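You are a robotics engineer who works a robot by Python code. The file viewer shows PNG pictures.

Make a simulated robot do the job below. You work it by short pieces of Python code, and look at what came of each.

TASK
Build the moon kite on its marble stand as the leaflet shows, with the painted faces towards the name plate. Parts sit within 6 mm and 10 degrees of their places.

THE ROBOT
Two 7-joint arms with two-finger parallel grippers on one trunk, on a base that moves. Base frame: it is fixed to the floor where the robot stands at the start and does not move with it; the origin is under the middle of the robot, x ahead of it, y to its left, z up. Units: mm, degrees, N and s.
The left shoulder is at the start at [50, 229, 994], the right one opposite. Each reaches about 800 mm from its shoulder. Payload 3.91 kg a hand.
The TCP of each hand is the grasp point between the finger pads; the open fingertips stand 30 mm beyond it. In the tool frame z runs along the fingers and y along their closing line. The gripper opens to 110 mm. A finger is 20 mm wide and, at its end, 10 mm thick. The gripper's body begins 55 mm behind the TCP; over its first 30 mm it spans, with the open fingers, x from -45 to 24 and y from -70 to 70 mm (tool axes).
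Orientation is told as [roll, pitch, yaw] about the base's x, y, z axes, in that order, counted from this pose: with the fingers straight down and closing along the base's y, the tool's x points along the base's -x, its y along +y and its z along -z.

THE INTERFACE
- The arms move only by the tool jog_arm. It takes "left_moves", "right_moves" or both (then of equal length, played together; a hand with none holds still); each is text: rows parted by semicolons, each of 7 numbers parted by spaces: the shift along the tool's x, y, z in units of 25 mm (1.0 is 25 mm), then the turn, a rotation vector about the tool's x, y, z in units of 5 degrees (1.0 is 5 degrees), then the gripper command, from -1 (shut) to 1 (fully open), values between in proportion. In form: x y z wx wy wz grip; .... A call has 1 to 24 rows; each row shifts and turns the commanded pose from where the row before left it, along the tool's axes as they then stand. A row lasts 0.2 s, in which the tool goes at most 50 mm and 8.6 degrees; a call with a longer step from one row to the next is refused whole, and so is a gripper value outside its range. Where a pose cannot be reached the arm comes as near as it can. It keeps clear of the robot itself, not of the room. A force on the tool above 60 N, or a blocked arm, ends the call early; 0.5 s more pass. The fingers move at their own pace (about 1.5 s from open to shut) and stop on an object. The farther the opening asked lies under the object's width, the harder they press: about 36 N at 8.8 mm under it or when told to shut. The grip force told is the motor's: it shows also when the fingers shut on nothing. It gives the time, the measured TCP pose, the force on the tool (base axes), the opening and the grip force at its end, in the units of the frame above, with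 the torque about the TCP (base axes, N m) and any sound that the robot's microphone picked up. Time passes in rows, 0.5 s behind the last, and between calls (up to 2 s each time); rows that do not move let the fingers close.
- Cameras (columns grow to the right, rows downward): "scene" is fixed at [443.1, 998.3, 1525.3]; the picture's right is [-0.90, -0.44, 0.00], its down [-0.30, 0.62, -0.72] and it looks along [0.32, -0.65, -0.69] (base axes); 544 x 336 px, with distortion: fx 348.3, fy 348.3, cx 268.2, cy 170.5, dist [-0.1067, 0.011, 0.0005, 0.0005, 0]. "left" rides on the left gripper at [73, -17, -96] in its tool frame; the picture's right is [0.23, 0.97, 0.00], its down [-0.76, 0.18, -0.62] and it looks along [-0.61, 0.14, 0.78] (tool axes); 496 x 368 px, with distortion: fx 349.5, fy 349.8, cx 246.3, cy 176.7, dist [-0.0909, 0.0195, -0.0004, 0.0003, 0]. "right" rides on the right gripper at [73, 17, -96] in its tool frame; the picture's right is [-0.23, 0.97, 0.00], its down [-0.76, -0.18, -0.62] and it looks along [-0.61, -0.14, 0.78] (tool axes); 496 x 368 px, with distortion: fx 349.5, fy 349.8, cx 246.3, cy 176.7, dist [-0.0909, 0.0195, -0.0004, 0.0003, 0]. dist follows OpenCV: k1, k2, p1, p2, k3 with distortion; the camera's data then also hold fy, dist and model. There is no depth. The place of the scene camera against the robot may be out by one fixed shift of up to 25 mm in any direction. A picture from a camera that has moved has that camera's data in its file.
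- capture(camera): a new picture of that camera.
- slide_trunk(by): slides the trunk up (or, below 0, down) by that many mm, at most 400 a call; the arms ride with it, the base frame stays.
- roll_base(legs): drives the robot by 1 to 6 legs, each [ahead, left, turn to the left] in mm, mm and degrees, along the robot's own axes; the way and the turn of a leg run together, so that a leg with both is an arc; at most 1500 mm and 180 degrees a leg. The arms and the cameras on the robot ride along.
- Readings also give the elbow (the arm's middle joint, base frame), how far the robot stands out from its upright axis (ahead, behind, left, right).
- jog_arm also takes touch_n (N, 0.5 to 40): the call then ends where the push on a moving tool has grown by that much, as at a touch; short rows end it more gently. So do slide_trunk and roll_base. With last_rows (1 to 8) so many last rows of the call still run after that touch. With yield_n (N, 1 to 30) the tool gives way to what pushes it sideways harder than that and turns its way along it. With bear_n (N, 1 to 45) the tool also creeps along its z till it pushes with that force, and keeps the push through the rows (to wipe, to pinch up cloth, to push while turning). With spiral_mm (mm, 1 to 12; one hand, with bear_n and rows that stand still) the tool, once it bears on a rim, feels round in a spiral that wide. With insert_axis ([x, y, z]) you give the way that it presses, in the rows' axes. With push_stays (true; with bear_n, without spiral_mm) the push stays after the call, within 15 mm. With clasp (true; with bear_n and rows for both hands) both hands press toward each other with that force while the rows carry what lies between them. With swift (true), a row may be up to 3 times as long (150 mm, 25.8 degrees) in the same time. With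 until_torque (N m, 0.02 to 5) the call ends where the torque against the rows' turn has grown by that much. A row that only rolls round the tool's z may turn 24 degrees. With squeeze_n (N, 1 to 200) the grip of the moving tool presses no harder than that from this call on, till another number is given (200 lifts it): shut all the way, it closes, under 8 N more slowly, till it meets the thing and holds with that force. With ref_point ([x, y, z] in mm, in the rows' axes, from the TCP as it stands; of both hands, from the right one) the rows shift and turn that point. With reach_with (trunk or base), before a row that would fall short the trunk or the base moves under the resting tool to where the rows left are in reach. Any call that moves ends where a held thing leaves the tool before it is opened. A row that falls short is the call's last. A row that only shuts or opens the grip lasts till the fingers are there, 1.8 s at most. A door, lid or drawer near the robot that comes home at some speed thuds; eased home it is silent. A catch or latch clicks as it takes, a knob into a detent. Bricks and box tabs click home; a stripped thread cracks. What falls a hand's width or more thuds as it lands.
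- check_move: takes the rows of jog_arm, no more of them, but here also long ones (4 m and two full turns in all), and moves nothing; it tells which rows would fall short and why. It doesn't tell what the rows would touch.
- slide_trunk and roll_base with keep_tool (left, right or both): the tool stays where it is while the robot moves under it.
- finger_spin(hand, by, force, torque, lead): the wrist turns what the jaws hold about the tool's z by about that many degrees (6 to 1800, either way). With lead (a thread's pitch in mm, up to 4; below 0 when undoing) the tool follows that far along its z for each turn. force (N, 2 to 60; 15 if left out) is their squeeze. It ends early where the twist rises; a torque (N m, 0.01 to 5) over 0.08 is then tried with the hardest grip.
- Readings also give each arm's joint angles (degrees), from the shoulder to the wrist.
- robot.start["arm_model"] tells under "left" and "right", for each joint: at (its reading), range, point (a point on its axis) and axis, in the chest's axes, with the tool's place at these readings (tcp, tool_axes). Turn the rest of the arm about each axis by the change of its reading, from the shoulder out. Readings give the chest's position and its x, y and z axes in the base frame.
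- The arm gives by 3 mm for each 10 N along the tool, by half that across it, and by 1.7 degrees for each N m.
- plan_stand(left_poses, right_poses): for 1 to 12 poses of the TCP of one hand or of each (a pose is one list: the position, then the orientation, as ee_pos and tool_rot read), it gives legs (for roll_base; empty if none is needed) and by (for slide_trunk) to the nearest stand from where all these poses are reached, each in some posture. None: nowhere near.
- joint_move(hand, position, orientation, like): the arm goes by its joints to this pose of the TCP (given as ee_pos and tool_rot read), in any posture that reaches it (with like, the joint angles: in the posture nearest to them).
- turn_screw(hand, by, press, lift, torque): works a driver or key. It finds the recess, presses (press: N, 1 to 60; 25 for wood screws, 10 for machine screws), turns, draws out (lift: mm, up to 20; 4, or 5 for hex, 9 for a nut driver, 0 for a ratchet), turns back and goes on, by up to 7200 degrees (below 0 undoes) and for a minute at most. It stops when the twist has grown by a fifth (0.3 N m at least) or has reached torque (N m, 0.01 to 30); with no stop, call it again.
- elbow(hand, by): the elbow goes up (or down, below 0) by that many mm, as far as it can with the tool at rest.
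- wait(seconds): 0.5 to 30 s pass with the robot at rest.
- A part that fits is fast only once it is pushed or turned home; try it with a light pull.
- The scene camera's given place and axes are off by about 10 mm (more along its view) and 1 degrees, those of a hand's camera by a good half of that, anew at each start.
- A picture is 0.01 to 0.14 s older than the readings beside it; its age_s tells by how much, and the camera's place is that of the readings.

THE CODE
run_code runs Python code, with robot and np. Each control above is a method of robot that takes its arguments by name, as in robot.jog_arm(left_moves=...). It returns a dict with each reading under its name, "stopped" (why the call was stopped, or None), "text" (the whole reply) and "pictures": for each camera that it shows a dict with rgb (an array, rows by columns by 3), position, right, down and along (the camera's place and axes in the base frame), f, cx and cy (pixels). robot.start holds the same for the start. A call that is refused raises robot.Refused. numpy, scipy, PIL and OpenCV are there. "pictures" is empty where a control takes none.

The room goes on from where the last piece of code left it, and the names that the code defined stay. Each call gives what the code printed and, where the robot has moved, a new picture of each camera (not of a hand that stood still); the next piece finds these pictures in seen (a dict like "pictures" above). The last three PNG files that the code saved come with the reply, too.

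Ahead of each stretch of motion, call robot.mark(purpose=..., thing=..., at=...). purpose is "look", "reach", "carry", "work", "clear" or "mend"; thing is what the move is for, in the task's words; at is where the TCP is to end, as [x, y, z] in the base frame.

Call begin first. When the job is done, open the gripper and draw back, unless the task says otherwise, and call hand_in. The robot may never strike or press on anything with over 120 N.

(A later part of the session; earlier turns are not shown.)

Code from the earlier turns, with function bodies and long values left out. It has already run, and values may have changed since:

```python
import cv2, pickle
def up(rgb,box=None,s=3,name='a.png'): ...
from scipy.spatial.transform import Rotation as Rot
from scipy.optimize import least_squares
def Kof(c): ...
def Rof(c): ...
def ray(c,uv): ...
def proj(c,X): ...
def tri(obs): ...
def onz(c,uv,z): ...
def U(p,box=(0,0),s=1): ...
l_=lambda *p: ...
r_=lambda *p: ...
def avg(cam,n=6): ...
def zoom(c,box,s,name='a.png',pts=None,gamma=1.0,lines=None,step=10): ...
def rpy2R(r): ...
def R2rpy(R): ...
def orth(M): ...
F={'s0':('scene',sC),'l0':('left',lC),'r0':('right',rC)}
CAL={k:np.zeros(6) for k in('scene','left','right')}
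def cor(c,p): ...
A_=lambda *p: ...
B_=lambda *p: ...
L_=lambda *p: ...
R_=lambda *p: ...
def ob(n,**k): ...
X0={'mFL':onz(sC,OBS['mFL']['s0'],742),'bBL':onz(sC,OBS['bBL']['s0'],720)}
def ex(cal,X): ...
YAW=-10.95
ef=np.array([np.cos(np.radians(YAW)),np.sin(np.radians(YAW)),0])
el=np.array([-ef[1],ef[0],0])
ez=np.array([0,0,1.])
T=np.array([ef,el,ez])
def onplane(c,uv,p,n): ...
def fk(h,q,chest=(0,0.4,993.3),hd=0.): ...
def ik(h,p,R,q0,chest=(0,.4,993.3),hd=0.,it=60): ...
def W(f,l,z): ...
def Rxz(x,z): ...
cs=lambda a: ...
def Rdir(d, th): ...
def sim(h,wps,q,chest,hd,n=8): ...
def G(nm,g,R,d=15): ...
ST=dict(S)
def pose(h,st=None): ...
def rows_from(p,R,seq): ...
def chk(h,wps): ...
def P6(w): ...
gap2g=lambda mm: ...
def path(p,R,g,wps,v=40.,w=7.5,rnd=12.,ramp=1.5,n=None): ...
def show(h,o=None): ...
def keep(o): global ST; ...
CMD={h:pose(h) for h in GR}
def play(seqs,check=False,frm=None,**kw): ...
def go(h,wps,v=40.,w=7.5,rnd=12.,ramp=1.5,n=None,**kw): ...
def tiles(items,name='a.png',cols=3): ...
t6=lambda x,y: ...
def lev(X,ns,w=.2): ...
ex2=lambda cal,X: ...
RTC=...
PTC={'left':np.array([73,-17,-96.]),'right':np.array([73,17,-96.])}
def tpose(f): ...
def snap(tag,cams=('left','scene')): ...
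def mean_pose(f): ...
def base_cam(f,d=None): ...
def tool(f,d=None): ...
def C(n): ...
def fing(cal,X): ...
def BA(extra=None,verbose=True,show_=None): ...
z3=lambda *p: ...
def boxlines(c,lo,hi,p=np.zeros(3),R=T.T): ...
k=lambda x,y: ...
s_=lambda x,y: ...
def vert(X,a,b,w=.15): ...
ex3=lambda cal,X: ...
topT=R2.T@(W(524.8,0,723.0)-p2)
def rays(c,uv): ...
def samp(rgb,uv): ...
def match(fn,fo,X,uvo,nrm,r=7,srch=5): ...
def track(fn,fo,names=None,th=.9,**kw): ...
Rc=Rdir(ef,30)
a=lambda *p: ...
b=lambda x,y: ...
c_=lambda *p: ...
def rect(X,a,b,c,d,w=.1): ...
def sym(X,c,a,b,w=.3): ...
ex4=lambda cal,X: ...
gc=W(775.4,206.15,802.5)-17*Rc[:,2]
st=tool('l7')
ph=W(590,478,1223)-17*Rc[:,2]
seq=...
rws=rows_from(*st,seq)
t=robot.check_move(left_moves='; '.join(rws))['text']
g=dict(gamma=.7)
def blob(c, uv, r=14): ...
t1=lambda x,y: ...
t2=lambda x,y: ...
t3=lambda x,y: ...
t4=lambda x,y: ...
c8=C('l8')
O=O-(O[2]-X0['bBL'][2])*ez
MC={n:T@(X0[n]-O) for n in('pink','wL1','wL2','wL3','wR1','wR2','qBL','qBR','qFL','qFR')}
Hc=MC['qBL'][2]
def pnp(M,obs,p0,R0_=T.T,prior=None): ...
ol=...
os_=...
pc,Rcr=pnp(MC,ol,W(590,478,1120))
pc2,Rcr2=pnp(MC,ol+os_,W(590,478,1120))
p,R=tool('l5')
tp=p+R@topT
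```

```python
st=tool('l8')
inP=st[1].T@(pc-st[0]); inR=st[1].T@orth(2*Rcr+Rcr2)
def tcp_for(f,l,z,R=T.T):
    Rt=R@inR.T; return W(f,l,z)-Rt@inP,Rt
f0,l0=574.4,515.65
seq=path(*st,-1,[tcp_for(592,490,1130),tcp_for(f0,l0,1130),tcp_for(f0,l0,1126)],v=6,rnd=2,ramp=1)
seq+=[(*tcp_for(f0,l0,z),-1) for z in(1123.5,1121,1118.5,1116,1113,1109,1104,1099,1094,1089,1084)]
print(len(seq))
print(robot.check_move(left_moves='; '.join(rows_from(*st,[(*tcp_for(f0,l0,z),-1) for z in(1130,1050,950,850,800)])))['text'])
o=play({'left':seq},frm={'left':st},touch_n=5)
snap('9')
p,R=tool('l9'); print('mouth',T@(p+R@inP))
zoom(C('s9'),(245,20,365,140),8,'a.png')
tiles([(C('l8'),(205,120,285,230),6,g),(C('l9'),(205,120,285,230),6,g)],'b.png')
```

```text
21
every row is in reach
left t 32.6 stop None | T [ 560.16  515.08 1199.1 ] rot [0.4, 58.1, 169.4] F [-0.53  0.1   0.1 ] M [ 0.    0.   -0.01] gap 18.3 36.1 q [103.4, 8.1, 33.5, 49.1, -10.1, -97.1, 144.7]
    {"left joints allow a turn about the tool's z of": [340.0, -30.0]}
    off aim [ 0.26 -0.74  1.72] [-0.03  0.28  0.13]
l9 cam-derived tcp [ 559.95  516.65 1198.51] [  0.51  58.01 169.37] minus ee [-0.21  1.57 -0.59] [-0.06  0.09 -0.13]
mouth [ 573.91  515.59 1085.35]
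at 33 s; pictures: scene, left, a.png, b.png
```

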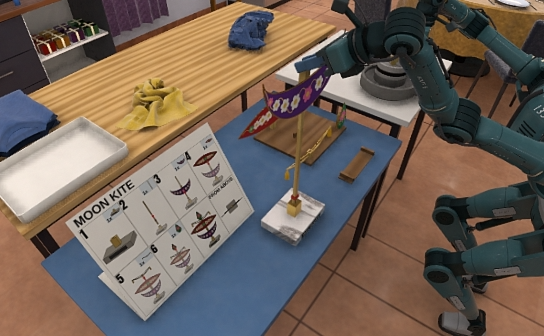

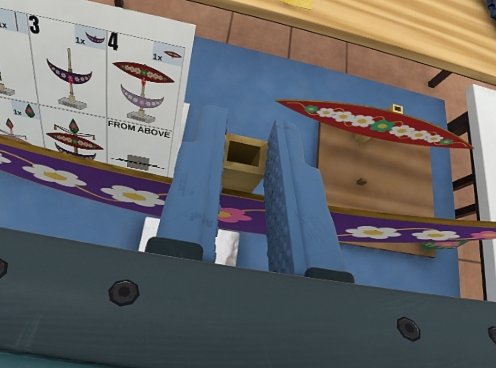

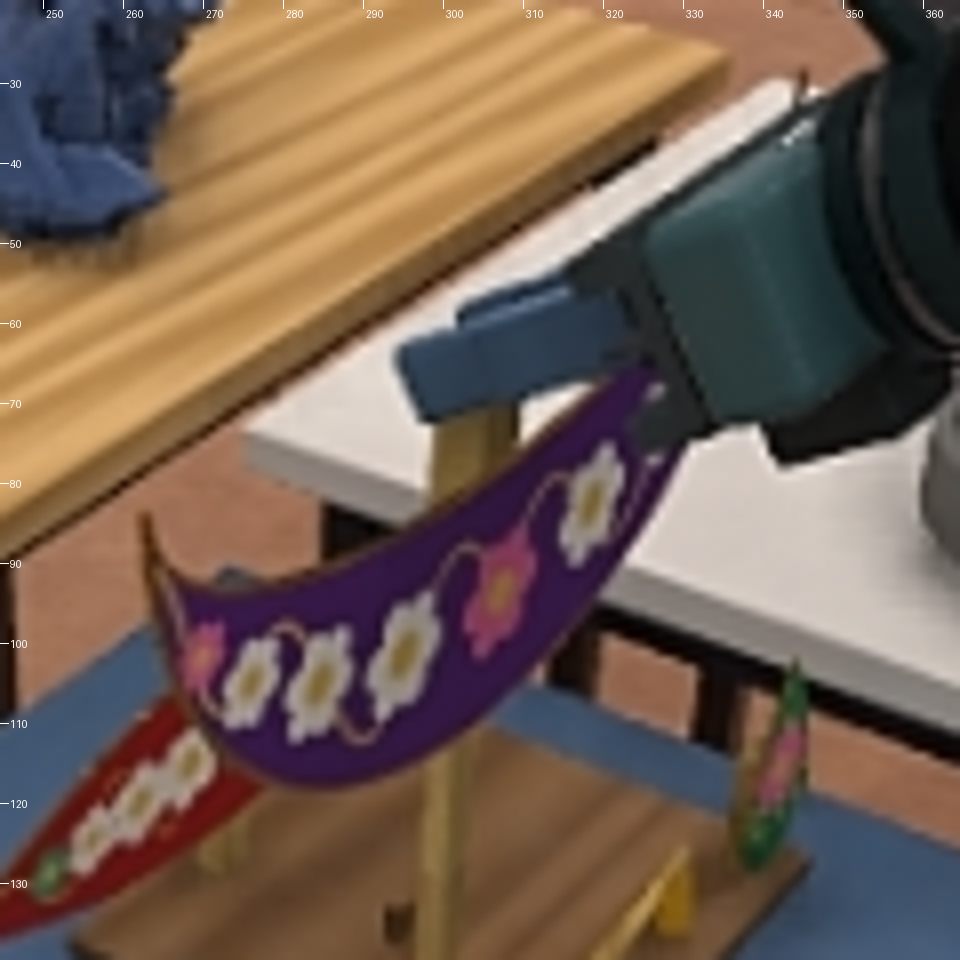

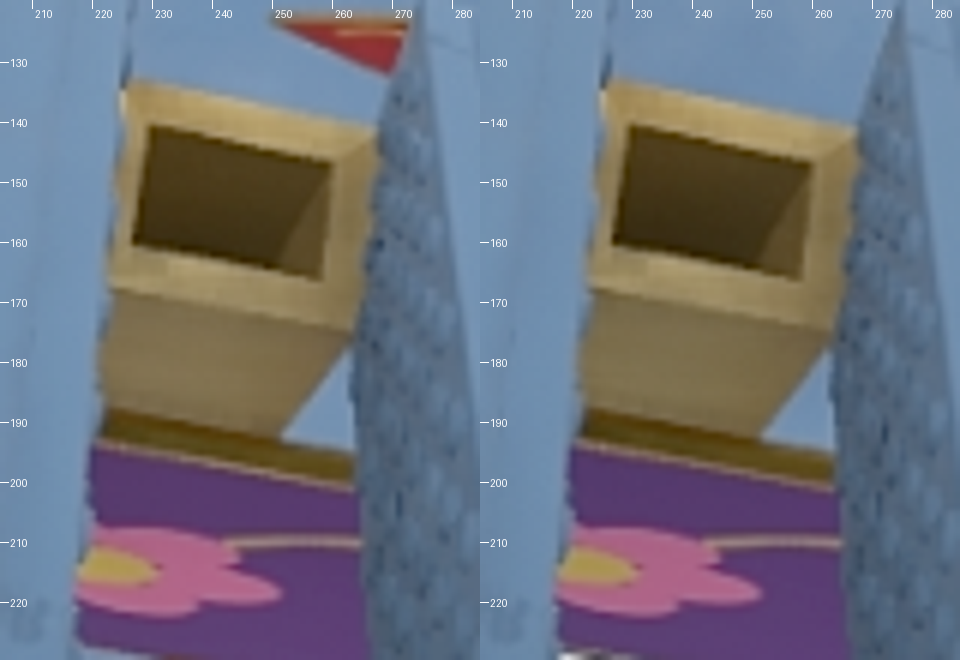

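```python
track('l9','l8',['gC','gL1','gL2','gR2','gR3','wS'],r=5)
st=CMD['left']
zs=list(np.linspace(1070,815,16))+[809,805,802,799,796,793]
seq=[(*tcp_for(np.interp(z,[800,1100],[574.9,574.5]),np.interp(z,[800,1100],[516.1,515.7]),z),-1) for z in zs]
o=play({'left':seq},frm={'left':st},touch_n=8)
snap('10')
p,R=tool('l10'); print('mouth',T@(p+R@inP))
zoom(C('s10'),(235,85,385,250),7,'a.png')
```

```text
gC [381.77 125.59] 0.993 [-0.98  0.08] 
gL1 [361.58 120.66] 0.982 [-0.94  0.08] 
gL2 [342.7  116.31] 0.991 [-1.09  0.11] 
gR2 [418.6 134.6] 0.972 [-0.82  0.18] 
gR3 [433.64 138.35] 0.959 [-0.58  0.12] 
wS [397.52 108.51] 0.972 [-1.09  0.12] 
left t 45.3 stop stopped in row 22 (left hand): the force on the tool changed by as much as was asked; the commanded pose now lies on the row's line, as far along as the tool got | T [558.3  515.74 914.9 ] rot [0.4, 58.6, 169.3] F [-0.51  0.    1.9 ] M [ 0.01 -0.05  0.01] gap 18.3 35.9 q [61.8, -3.3, 45.2, 83.2, 1.7, -90.2, 129.5]
    {"left joints allow a turn about the tool's z of": [350.0, -100.0], 'stopped in row 22 (left hand)': "the force on the tool changed by as much as was asked; the commanded pose now lies on the row's line, as far along as the tool got"}
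    off aim [-2.1  -0.53  8.52] [-0.03 -0.22  0.03]
l10 cam-derived tcp [558.2  516.39 915.91] [  0.42  58.56 169.41] minus ee [-0.1   0.65  1.01] [-0.01  0.04  0.09]
mouth [573.15 515.85 802.08]
at 45 s; pictures: scene, left, a.png
```

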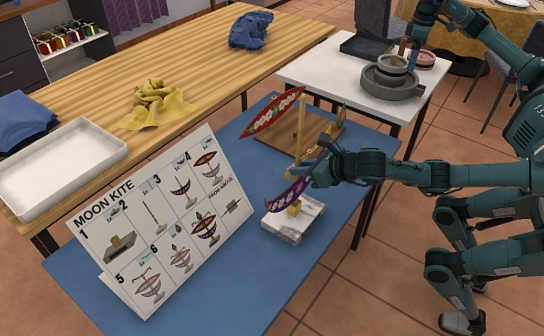

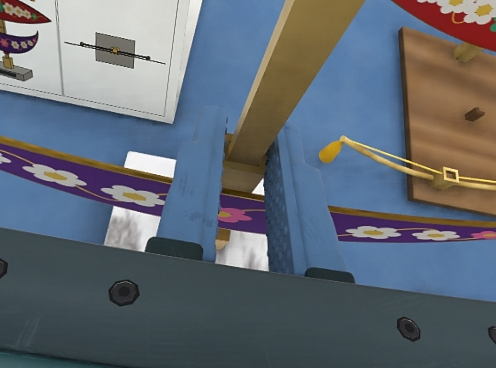

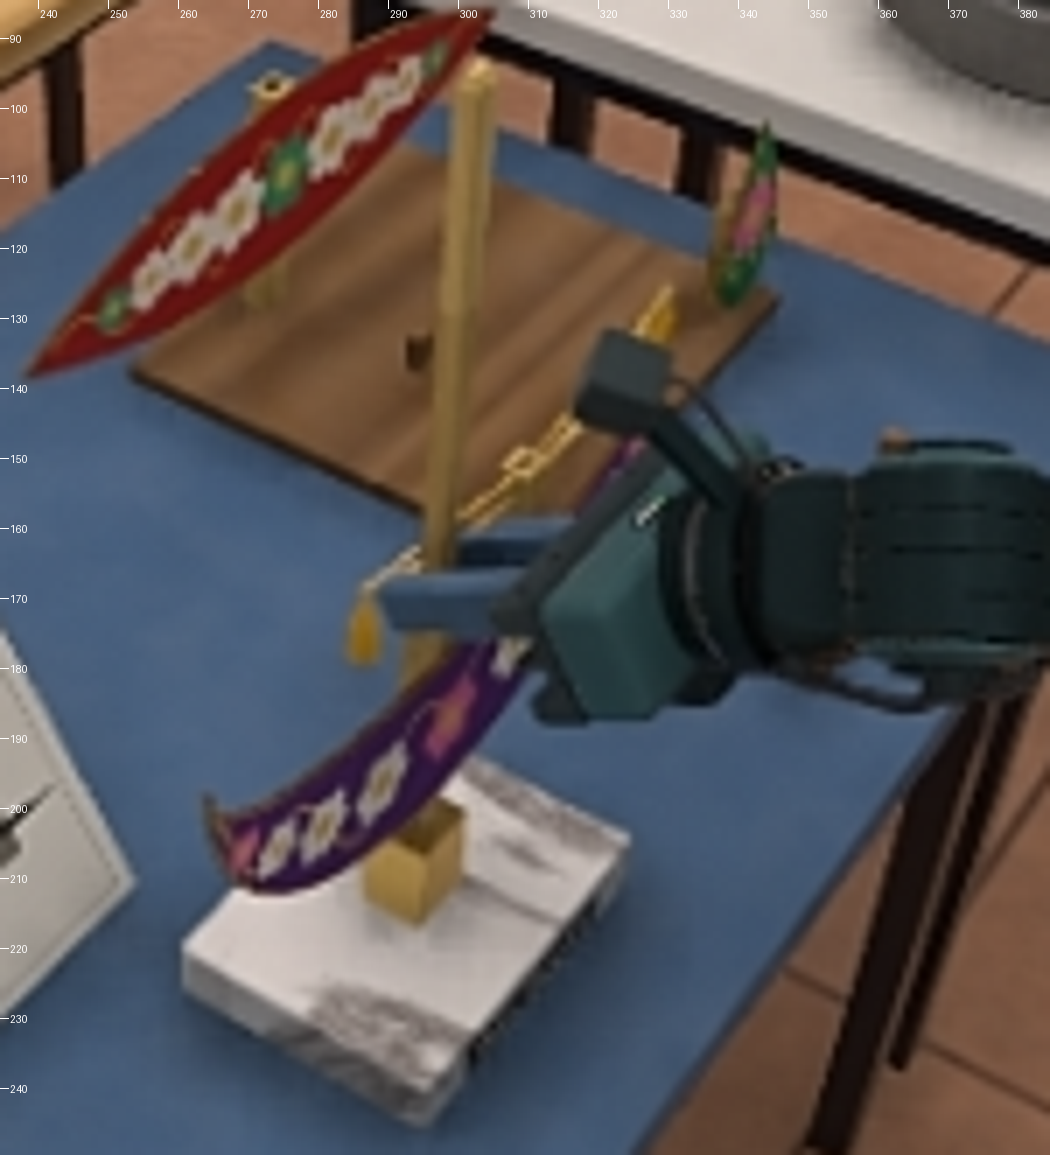

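```python
track('l10','l5',['mBL','bBL','bFL','bowS'])
BA(ex4,True,['wS'])
zoom(C('l10'),(390,20,496,210),7,'a.png',gamma=.7)
tiles([(C('l7'),(210,50,280,105),9,g),(C('l9'),(365,95,435,150),9,g)],'b.png')
zb=X0['bBL'][2]
Rw=[G('mid',(800,130,960),Rdir(el,55)),G('wing',(870,206,825),Rdir(el,50)),G('wup',(870,206,900),Rdir(el,50)),G('wtop',(572,515,1250),Rdir(el,50)),G('win',(572,515,1018),Rdir(el,50)),G('bow',(676,265,724),Rdir(el,60)),G('btop',(575,515,1145),Rdir(el,60)),G('head',(670,56,757),Rdir(el,45)),G('htop',(572,515,1180),Rdir(el,45))]
for b,hd,z in [((150,270),30,994),((150,250),30,1080),((150,200),30,1080),((140,290),40,994)]:
    print('base',b,hd,z); sim('right',Rw,ST['right_joint angles'],W(*b,z),hd+YAW)
print(ST['stands out'],ST['robot x, y, heading'])
```

```text
mBL [128.27 150.19] 0.999 [0.56 0.31] 
bBL [401.85  25.95] 0.996 [0.5  0.67] 
bFL [412.19 198.14] 0.983 [0.12 1.45] 
bowS [450.33 174.25] 0.985 [0.34 1.01] 
cost 72.50550502396855 dof 241
scene [-7.86  6.05  4.39 -0.47  0.14  0.28] [2.94 3.31 2.96 0.17 0.15 0.13]
left [-0.08 -1.58 -1.01  0.01  0.29 -0.55] [0.17 0.42 0.54 0.07 0.05 0.06]
right [-2.84  4.31 -5.5  -0.1   0.44  0.42] [0.42 0.58 0.59 0.15 0.13 0.1 ]
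l0 [ 0.1   0.36 -0.55] [ 0.04 -0.01  0.01] | cam-mean [0.21 0.03 0.12]
r0 [-0.21 -0.14  0.42] [ 0.   -0.    0.04] | cam-mean [-0.08  0.37 -0.32]
l1 [ 0.02 -0.02 -0.42] [-0.06  0.09 -0.  ] | cam-mean [-0.63 -0.24 -0.49]
l2 [ 0.27 -0.25  0.42] [ 0.02 -0.02 -0.09] | cam-mean [0.3  1.13 0.68]
l3 [0.63 0.1  0.6 ] [-0.04 -0.04  0.12] | cam-mean [-0.51  0.6  -0.79]
l4 [-0.07 -0.36  0.23] [-0.04 -0.    0.  ] | cam-mean [-0.07  0.84  0.57]
l5 [-0.3   0.47  0.2 ] [0.   0.02 0.06] | cam-mean [-0.08 -0.14 -0.12]
l6 [-0.44  0.07 -0.48] [ 0.    0.02 -0.04] | cam-mean [0.64 0.28 0.72]
l7 [-0.26 -0.01 -0.34] [ 0.05  0.03 -0.  ] | cam-mean [-0.35 -0.16  0.11]
l8 [-0.08 -0.04 -0.34] [-0.01  0.03 -0.04] | cam-mean [-0.1  -0.03  0.37]
l9 [ 0.04 -0.52  0.17] [-0.06 -0.02 -0.04] | cam-mean [-0.11  0.79 -0.29]
l10 [0.34 0.32 0.11] [-0.01 -0.01  0.11] | cam-mean [-0.05  0.32  0.51]
wS [870.06 207.22 848.23] [1.78 2.34 2.85] {'l8': 0.1, 's0': 0.2, 'l9': 0.1}
base (150, 270) 30 994
mid        [ 117.   73. -101.   72.  -57.   89.  -57.] err 0.0 worst 0.0 elbow [ 538. -107. 1040.] rot 123
wing       [ 87.  59. -87.  53. -54.  74. -71.] err 0.0 worst 0.0 elbow [590. -34. 986.] rot 5
wup        [ 95.  57. -85.  52. -57.  82. -66.] err 0.0 worst 0.0 elbow [ 591.  -29. 1012.] rot 0
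wtop       [136.  13. -85.  51. -53.  88.  -8.] err 0.0 worst 0.0 elbow [ 517.  158. 1216.] rot 0
win        [114.  32. -87.  98. -74.  63.  10.] err 0.0 worst 0.0 elbow [ 598.   92. 1104.] rot 0
bow        [ 75.  73. -89. 109. -85.  51. -29.] err 0.0 worst 0.0 elbow [ 546. -101.  965.] rot 10
btop       [127.  18. -85.  68. -60.  87.  -1.] err 0.0 worst 0.0 elbow [ 552.  150. 1178.] rot 0
head       [  81.  105. -100.  101.  -43.   58.  -85.] err 0.0 worst 0.0 elbow [ 408. -198. 1001.] rot 15
htop       [121.  24. -71.  76. -69.  80.   4.] err 0.0 worst 0.0 elbow [ 576.  127. 1148.] rot 0
base (150, 250) 30 1080
mid        [101.  76. -96.  78. -59.  77. -59.] err 0.0 worst 0.0 elbow [ 538. -131. 1097.] rot 123
wing       [ 75.  54. -83.  50. -54.  67. -76.] err 0.0 worst 0.0 elbow [ 594.  -34. 1032.] rot 5
wup        [ 82.  56. -80.  54. -59.  73. -69.] err 0.0 worst 0.0 elbow [ 593.  -44. 1057.] rot 0
wtop       [124.  19. -79.  71. -64.  79.   2.] err 0.0 worst 0.0 elbow [ 562.  126. 1252.] rot 0
win        [102.  31. -88. 102. -87.  57.  14.] err 0.0 worst 0.0 elbow [ 613.   87. 1140.] rot 0
bow        [ 63.  65. -89. 101. -91.  42. -29.] err 0.0 worst 0.0 elbow [ 560.  -92. 1013.] rot 10
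btop       [114.  20. -80.  80. -72.  82.   6.] err 0.0 worst 0.0 elbow [ 585.  135. 1206.] rot 0
head       [  61.   95.  -98.   96.  -31.   44. -101.] err 0.0 worst 0.0 elbow [ 455. -197. 1082.] rot 15
htop       [108.  25. -68.  89. -81.  75.  10.] err 0.0 worst 0.0 elbow [ 602.  112. 1174.] rot 0
base (150, 200) 30 1080
mid        [100.  70. -95.  79. -60.  73. -54.] err 0.0 worst 0.0 elbow [ 555. -160. 1100.] rot 123
wing       [ 76.  48. -82.  48. -57.  65. -72.] err 0.0 worst 0.0 elbow [ 603.  -56. 1028.] rot 5
wup        [ 82.  51. -79.  53. -61.  71. -64.] err 0.0 worst 0.0 elbow [ 604.  -65. 1055.] rot 0
wtop       [124.  10. -80.  59. -66.  79.  -2.] err 0.0 worst 0.0 elbow [ 545.  126. 1254.] rot 0
win        [102.  22. -89.  92. -87.  56.  12.] err 0.0 worst 0.0 elbow [ 606.   86. 1142.] rot 0
bow        [ 65.  57. -90.  98. -95.  43. -23.] err 0.0 worst 0.0 elbow [ 579. -104. 1002.] rot 10
btop       [114.  11. -80.  68. -74.  81.   3.] err 0.0 worst 0.0 elbow [ 569.  134. 1209.] rot 0
head       [ 58.  91. -92. 101. -38.  38. -91.] err 0.0 worst 0.0 elbow [ 472. -237. 1073.] rot 15
htop       [109.  17. -71.  78. -81.  72.   8.] err 0.0 worst 0.0 elbow [ 590.  105. 1184.] rot 0
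base (140, 290) 40 994
mid        [123.  89. -97.  74. -65.  98. -57.] err 0.0 worst 0.0 elbow [ 541.  -77. 1005.] rot 132
wing       [ 87.  77. -89.  60. -52.  74. -73.] err 0.0 worst 0.0 elbow [586. -23. 990.] rot 5
wup        [ 95.  76. -83.  58. -58.  84. -66.] err 0.0 worst 0.0 elbow [ 589.  -18. 1004.] rot 0
wtop       [139.  29. -87.  65. -56.  90.  -1.] err 0.0 worst 0.0 elbow [ 552.  161. 1206.] rot 0
win        [115.  50. -86. 109. -76.  67.  14.] err 0.0 worst 0.0 elbow [ 619.  100. 1085.] rot 0
bow        [ 73.  92. -92. 115. -80.  47. -35.] err 0.0 worst 0.0 elbow [532. -86. 991.] rot 10
btop       [131.  35. -88.  81. -60.  89.   5.] err 0.0 worst 0.0 elbow [ 582.  154. 1169.] rot 0
head       [  94.  122. -108.   99.  -47.   67.  -88.] err 0.0 worst 0.0 elbow [ 388. -157.  979.] rot 15
htop       [120.  39. -68.  87. -72.  85.  10.] err 0.0 worst 0.0 elbow [ 606.  146. 1127.] rot 0
[680.0, 295.0, 485.0, 417.0] [-3.2, 0.3, 0.1]
at 45 s; pictures: a.png, b.png
```

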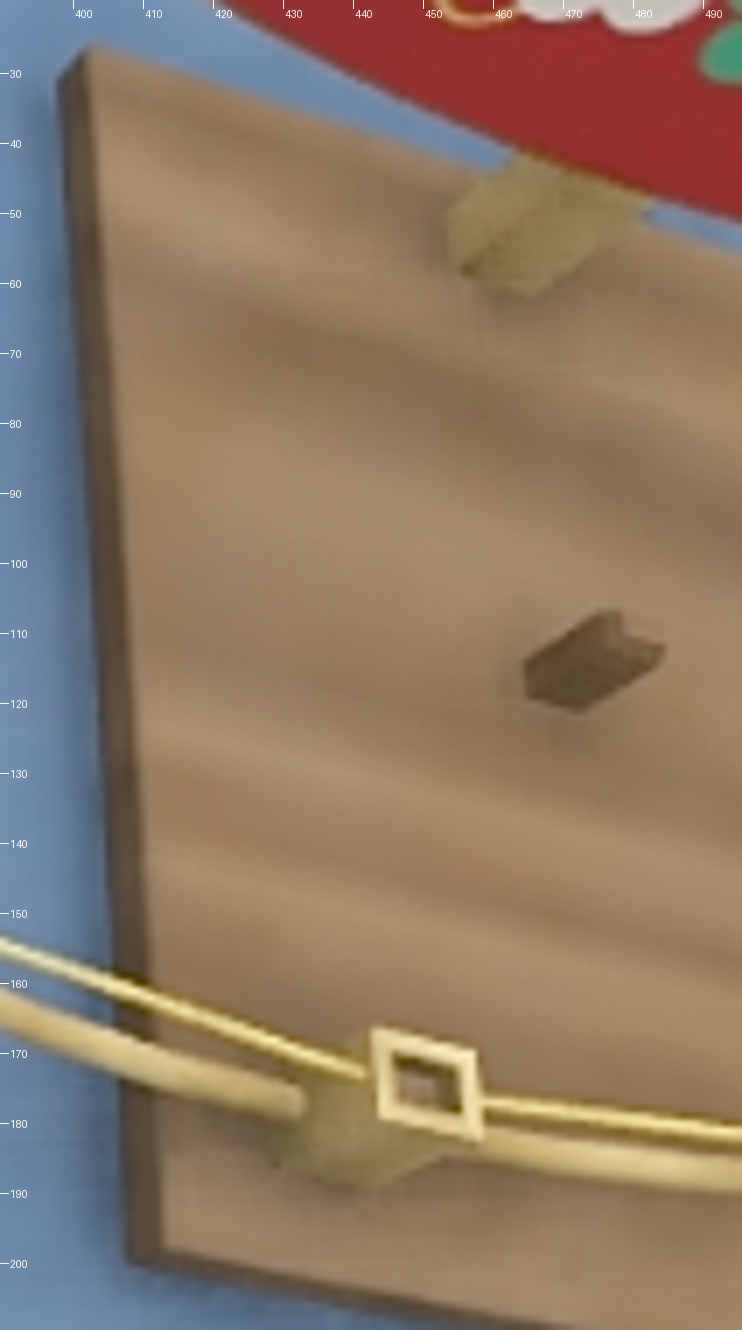

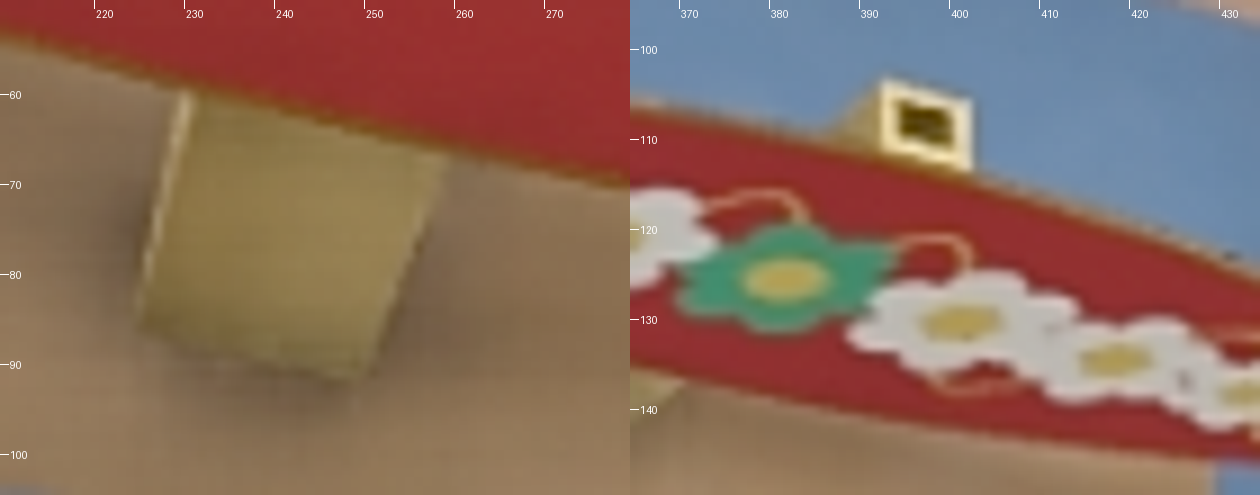

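```python
a=lambda *p:U(p,(390,20),7); c=C('l10')
print('peg base',[T@onz(c,a(*p),zb) for p in[(523,660),(525,698),(579,714)]]); pb=onz(c,a(579,714),zb); print('peg top',T@onplane(c,a(667,648),pb,ef))
print('wing base',[T@onz(c,a(*p),zb) for p in[(446,205),(450,272),(533,303)]],[T@onz(C('l7'),U(p,(210,50),9),zb) for p in[(138,330),(364,381)]])
print('mill peg',tri([(C('r0'),(30,188)),(C('s3'),(393.5,56.5))]))
zoom(C('s9'),(330,0,470,130),7,'a.png'); zoom(C('s3'),(330,0,470,130),7,'b.png')
BT=W(150,260,0); BH=30+YAW
b0=np.array(ST['robot x, y, heading']); Rb=Rot.from_euler('z',BH-b0[2],degrees=True).as_matrix()
def before(p,R): return Rb.T@(p-BT)+[b0[0],b0[1],0],Rb.T@R
dw=W(*cs(-42),0)
Lw_=(W(440,640,1165),Rdir(dw,12)); Lb=before(*Lw_); Rb_=before(W(770,230,1040),Rdir(el,55))
print('left before',T@Lb[0],'right before',Rb_[0])
def vcam(h,p,R):
    k=dict(F[h[0]+'0'][1]); k['position']=p+R@PTC[h]; k['right'],k['down'],k['along']=(R@RTC[h]).T; return cor(k,CAL[h])
print(proj(vcam('left',*Lw_),[W(575,516,z) for z in(1180,1150,1120,1040,950,900)]))
```

```text
peg base [array([780.96, 210.5 , 710.48]), array([772.66, 211.17, 710.48]), array([772.43, 199.04, 710.48])]
peg top [772.43 202.17 734.2 ]
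wing base [array([887.23, 213.95, 710.48]), array([869.66, 215.37, 710.48]), array([868.44, 195.61, 710.48])] [array([868.74, 215.66, 710.48]), array([868.8 , 196.66, 710.48])]
mill peg (array([ 552.47, -339.76,  910.54]), array([4.07, 4.07]))
left before [ 394.49  264.92 1165.  ] right before [ 519.32 -334.77 1040.  ]
[[267.14 -42.7 ]
 [256.07  -0.4 ]
 [246.62  36.  ]
 [227.3  111.31]
 [212.41 170.22]
 [206.17 195.16]]
at 45 s; pictures: a.png, b.png
```

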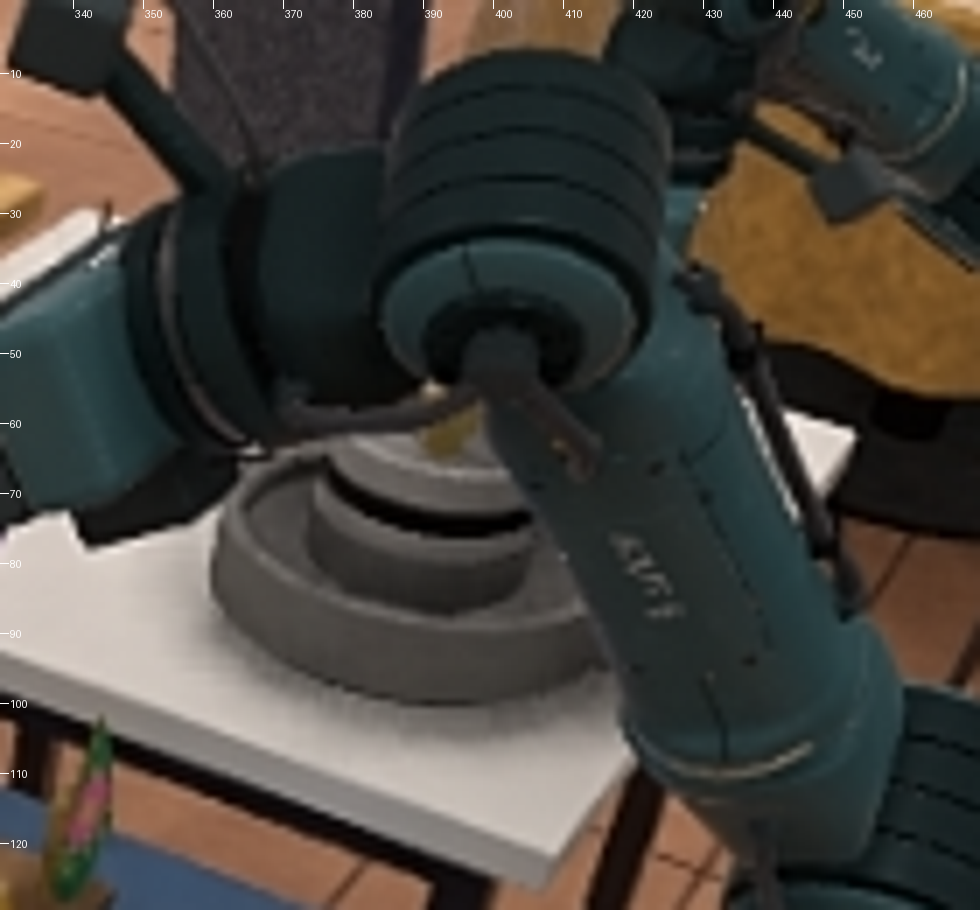

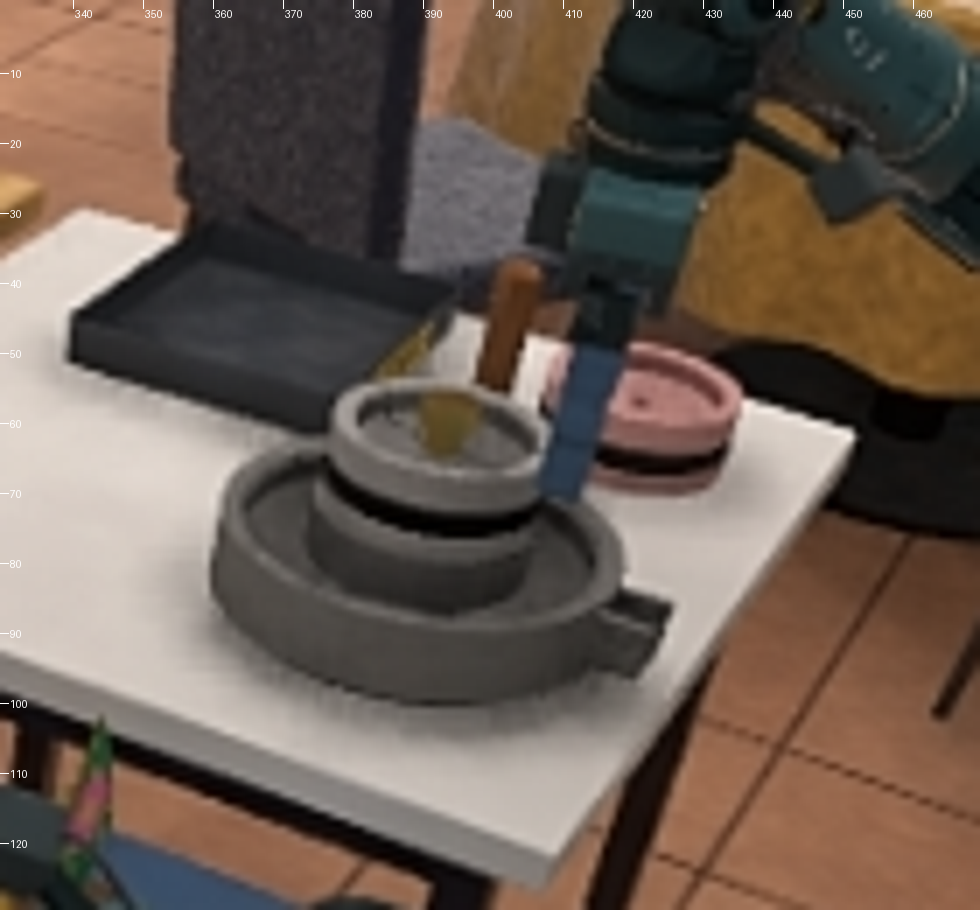

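```python
BT=W(150,260,100)
def before(p,R): return Rb.T@(p-BT)+[b0[0],b0[1],0],Rb.T@R
Lw_=(W(435,581,1215),Rdir(W(*cs(-25),0),0)); Lb=before(*Lw_); Rb_=before(W(725,310,1135),Rdir(el,55))
print('left before',T@Lb[0],'right before',Rb_[0])
print(proj(vcam('left',*Lw_),[W(575,516,z) for z in(1220,1180,1150,1120,1040)]))
stl=tool('l10'); str_=tool('r0'); op=gap2g(50)
sl=path(*stl,op,[(stl[0]-55*ef+22*ez,stl[1],None,25),Lb],v=35,rnd=15); n=len(sl)
sr=path(*str_,1,[(*Rb_,gap2g(50))],n=n)
for x,y in zip(sl,sr): print(T@x[0],y[0])
play({'left':sl,'right':sr},check=True,frm={'left':stl,'right':str_})
sim('left',[('a',*Lb)],ST['left_joint angles'],(0,0,994),0)
```

```text
left before [ 370.6   210.74 1115.  ] right before [ 520.19 -242.99 1035.  ]
[[247.38  34.44]
 [234.84  86.26]
 [226.78 119.91]
 [219.69 149.73]
 [204.5  214.24]]
[551.14 516.38 918.49] [ 479.19 -129.06 1033.04]
[528.8  516.36 927.44] [ 482.26 -137.61 1033.19]
[507.71 513.07 937.21] [ 485.34 -146.15 1033.34]
[493.28 492.47 951.36] [ 488.41 -154.7  1033.48]
[481.37 465.31 967.17] [ 491.49 -163.24 1033.63]
[469.5  438.03 983.01] [ 494.56 -171.78 1033.78]
[457.63 410.76 998.85] [ 497.64 -180.33 1033.92]
[ 445.76  383.48 1014.69] [ 500.71 -188.87 1034.07]
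[ 433.9   356.21 1030.53] [ 503.79 -197.42 1034.22]
[ 422.03  328.93 1046.36] [ 506.86 -205.96 1034.36]
[ 410.16  301.66 1062.2 ] [ 509.94 -214.51 1034.51]
[ 398.29  274.38 1078.04] [ 513.01 -223.05 1034.66]
[ 386.42  247.11 1093.88] [ 516.09 -231.59 1034.8 ]
[ 374.55  219.83 1109.72] [ 519.16 -240.14 1034.95]
[ 370.6   210.74 1115.  ] [ 520.19 -242.99 1035.  ]
15 rows every row is in reach
a          [  56.  -12.   21.  133.   57. -114.  172.] err 0.4 worst 0.4 elbow [276. 226. 841.] rot 54
at 45 s; pictures: scene
```

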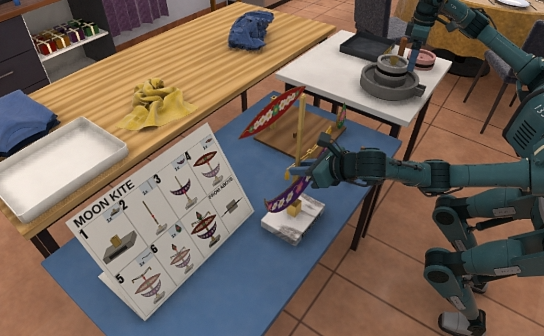

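```python
robot.mark(purpose='clear',thing='purple crescent',at=list(map(float,Lb[0])))
o=play({'left':[(*stl,op)]+sl,'right':[(*str_,1)]+sr},frm={'left':stl,'right':str_})
snap('11',('left','right','scene'))
if o['stopped'] is None:
    robot.mark(purpose='reach',thing='red wing',at=list(map(float,G('w',(870,206,825),Rdir(el,50),17)[1])))
    o=keep(robot.slide_trunk(by=100)); show('left'); show('right')
    if o['stopped'] is None:
        o=keep(robot.roll_base(legs=[[235,192,19]])); show('left'); show('right'); print(o['robot x, y, heading'],o['chest position'],T@o['right_elbow'])
        snap('12',('left','right','scene'))
        ln=lambda f:boxlines(C(f),(-4,-6,175),(4,6,387),W(574.8,516.1,729.4))
        zoom(C('l12'),(0,0,496,300),3,'a.png',pts=proj(C('l12'),list(X0.values())),lines=ln('l12'),step=20)
        zoom(C('r12'),(0,0,496,300),3,'b.png',pts=proj(C('r12'),list(X0.values())),step=20,gamma=.7)
```

```text
Traceback (most recent call last):
  File "code33", line 3, in <module>
    o=play({'left':[(*stl,op)]+sl,'right':[(*str_,1)]+sr},frm={'left':stl,'right':str_})
  File "code9", line 42, in play
    o=keep(robot.jog_arm(**{h+'_moves':'; '.join(r) for h,r in rws.items()},**kw))
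           ~~~~~~~~~~~~~^^^^^^^^^^^^^^^^^^^^^^^^^^^^^^^^^^^^^^^^^^^^^^^^^^^^^^^^^
Refused: row 3 steps farther than a row can; nothing moved
at 45 s; pictures: scene
```

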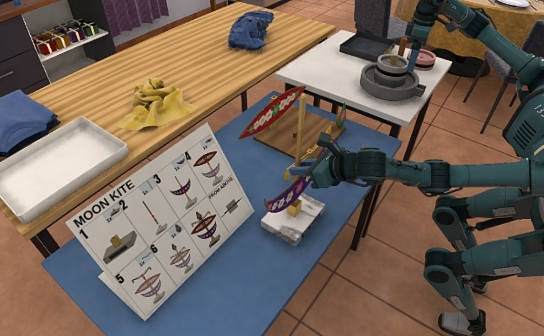

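```python
sl=path(*stl,op,[(stl[0]-55*ef+22*ez,stl[1],None,25),Lb],v=35,rnd=15,n=17)
sr=path(*str_,1,[(*Rb_,gap2g(50))],n=17)
robot.mark(purpose='clear',thing='purple crescent',at=list(map(float,Lb[0])))
o=play({'left':[(*stl,op)]},frm={'left':stl})
o=play({'left':sl,'right':sr},frm={'left':stl,'right':str_})
snap('11',('left','right','scene'))
if o['stopped'] is None:
    robot.mark(purpose='reach',thing='red wing',at=list(map(float,G('w',(870,206,825),Rdir(el,50),17)[1])))
    o=keep(robot.slide_trunk(by=100)); show('left'); show('right')
    if o['stopped'] is None:
        o=keep(robot.roll_base(legs=[[235,192,19]])); show('left'); show('right'); print(o['robot x, y, heading'],o['chest position'],T@o['right_elbow'])
        snap('12',('left','right','scene'))
        ln=lambda f:boxlines(C(f),(-4,-6,175),(4,6,387),W(574.8,516.1,729.4))
        zoom(C('l12'),(0,0,496,300),3,'a.png',pts=proj(C('l12'),list(X0.values())),lines=ln('l12'),step=20)
        zoom(C('r12'),(0,0,496,300),3,'b.png',pts=proj(C('r12'),list(X0.values())),step=20,gamma=.7)
```

```text
left t 46.1 stop None | T [558.89 516.36 914.  ] rot [0.9, 58.3, 169.6] F [ 0.18  0.65 -0.9 ] M [-0.01  0.01 -0.01] gap 50.2 0.1 q [61.9, -3.1, 45.2, 83.0, 1.7, -90.6, 129.6]
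    {'left_mean force': [0.02, 0.17, 0.89], 'right_mean force': [-0.08, -0.09, 0.02], "left joints allow a turn about the tool's z of": [350.0, -100.0]}
    off aim [ 0.3  -0.02 -1.51] [-0.25  0.29 -0.27]
left t 50.0 stop None | T [ 370.87  210.99 1115.8 ] rot [18.0, 89.7, 142.6] F [0.18 0.14 0.7 ] M [-0.01  0.01 -0.05] gap 50.2 0.0 q [56.2, -11.8, 20.9, 132.7, 57.5, -113.7, 172.5]
    {"left joints allow a turn about the tool's z of": [360.0, 0.0], "right joints allow a turn about the tool's z of": [210.0, -150.0]}
    off aim [0.28 0.25 0.8 ] [ 0.13  0.27 -0.5 ]
right t 50.0 stop None | T [ 557.27 -140.71 1035.3 ] rot [0.0, 35.0, -119.7] F [0.53 0.41 0.7 ] M [-0.03 -0.01  0.01] gap 51.7 0.0 q [117.9, 55.9, -94.2, 86.8, -59.5, 78.1, -26.1]
    {"left joints allow a turn about the tool's z of": [360.0, 0.0], "right joints allow a turn about the tool's z of": [210.0, -150.0]}
    off aim [ 0.4  -0.96  0.3 ] [-0.   0.   0.2]
l11 cam-derived tcp [ 371.83  210.11 1115.52] [ 25.2   89.58 149.75] minus ee [ 0.95 -0.88 -0.28] [ 0.    0.13 -0.05]
r11 cam-derived tcp [ 556.49 -142.33 1033.5 ] [  -0.01   34.94 -119.88] minus ee [-0.78 -1.62 -1.8 ] [-0.06  0.03 -0.18]
left t 51.7 stop None | T [ 371.9   212.51 1214.9 ] rot [29.2, 89.7, 153.7] F [ 0.21 -0.57 -0.3 ] M [ 0.01 -0.01  0.03] gap 50.2 0.1 q [56.0, -11.9, 21.1, 132.7, 57.6, -113.7, 172.2]
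right t 51.7 stop None | T [ 557.15 -141.14 1134.1 ] rot [0.0, 34.9, -119.9] F [ 0.34  0.37 -0.7 ] M [-0.03  0.03  0.01] gap 51.7 0.0 q [118.0, 55.9, -94.3, 86.8, -59.5, 78.1, -26.1]
left t 54.3 stop None | T [ 429.98  578.81 1215.8 ] rot [27.0, 89.6, 170.8] F [-0.34 -0.37  0.8 ] M [ 0.02 -0.01 -0.02] gap 50.2 0.1 q [56.1, -11.8, 21.1, 132.6, 57.5, -113.7, 172.3]
right t 54.3 stop None | T [ 721.84  305.88 1135.3 ] rot [0.1, 35.1, -100.7] F [-0.72  0.57  0.1 ] M [ 0.03 -0.03  0.  ] gap 51.7 0.1 q [118.0, 55.9, -94.3, 86.8, -59.5, 78.1, -26.1]
[198.9, 219.7, 19.1] [195.9, 223.5, 1097.0] [ 574.33  -42.48 1185.5 ]
l12 cam-derived tcp [ 431.97  579.5  1215.  ] [ 13.39  89.55 157.18] minus ee [ 1.99  0.68 -0.8 ] [ 0.11  0.04 -0.01]
r12 cam-derived tcp [ 721.19  305.01 1133.99] [   0.01   34.93 -100.71] minus ee [-0.65 -0.87 -1.31] [-0.17  0.08  0.05]
at 54 s; pictures: scene, right, left, a.png, b.png
```

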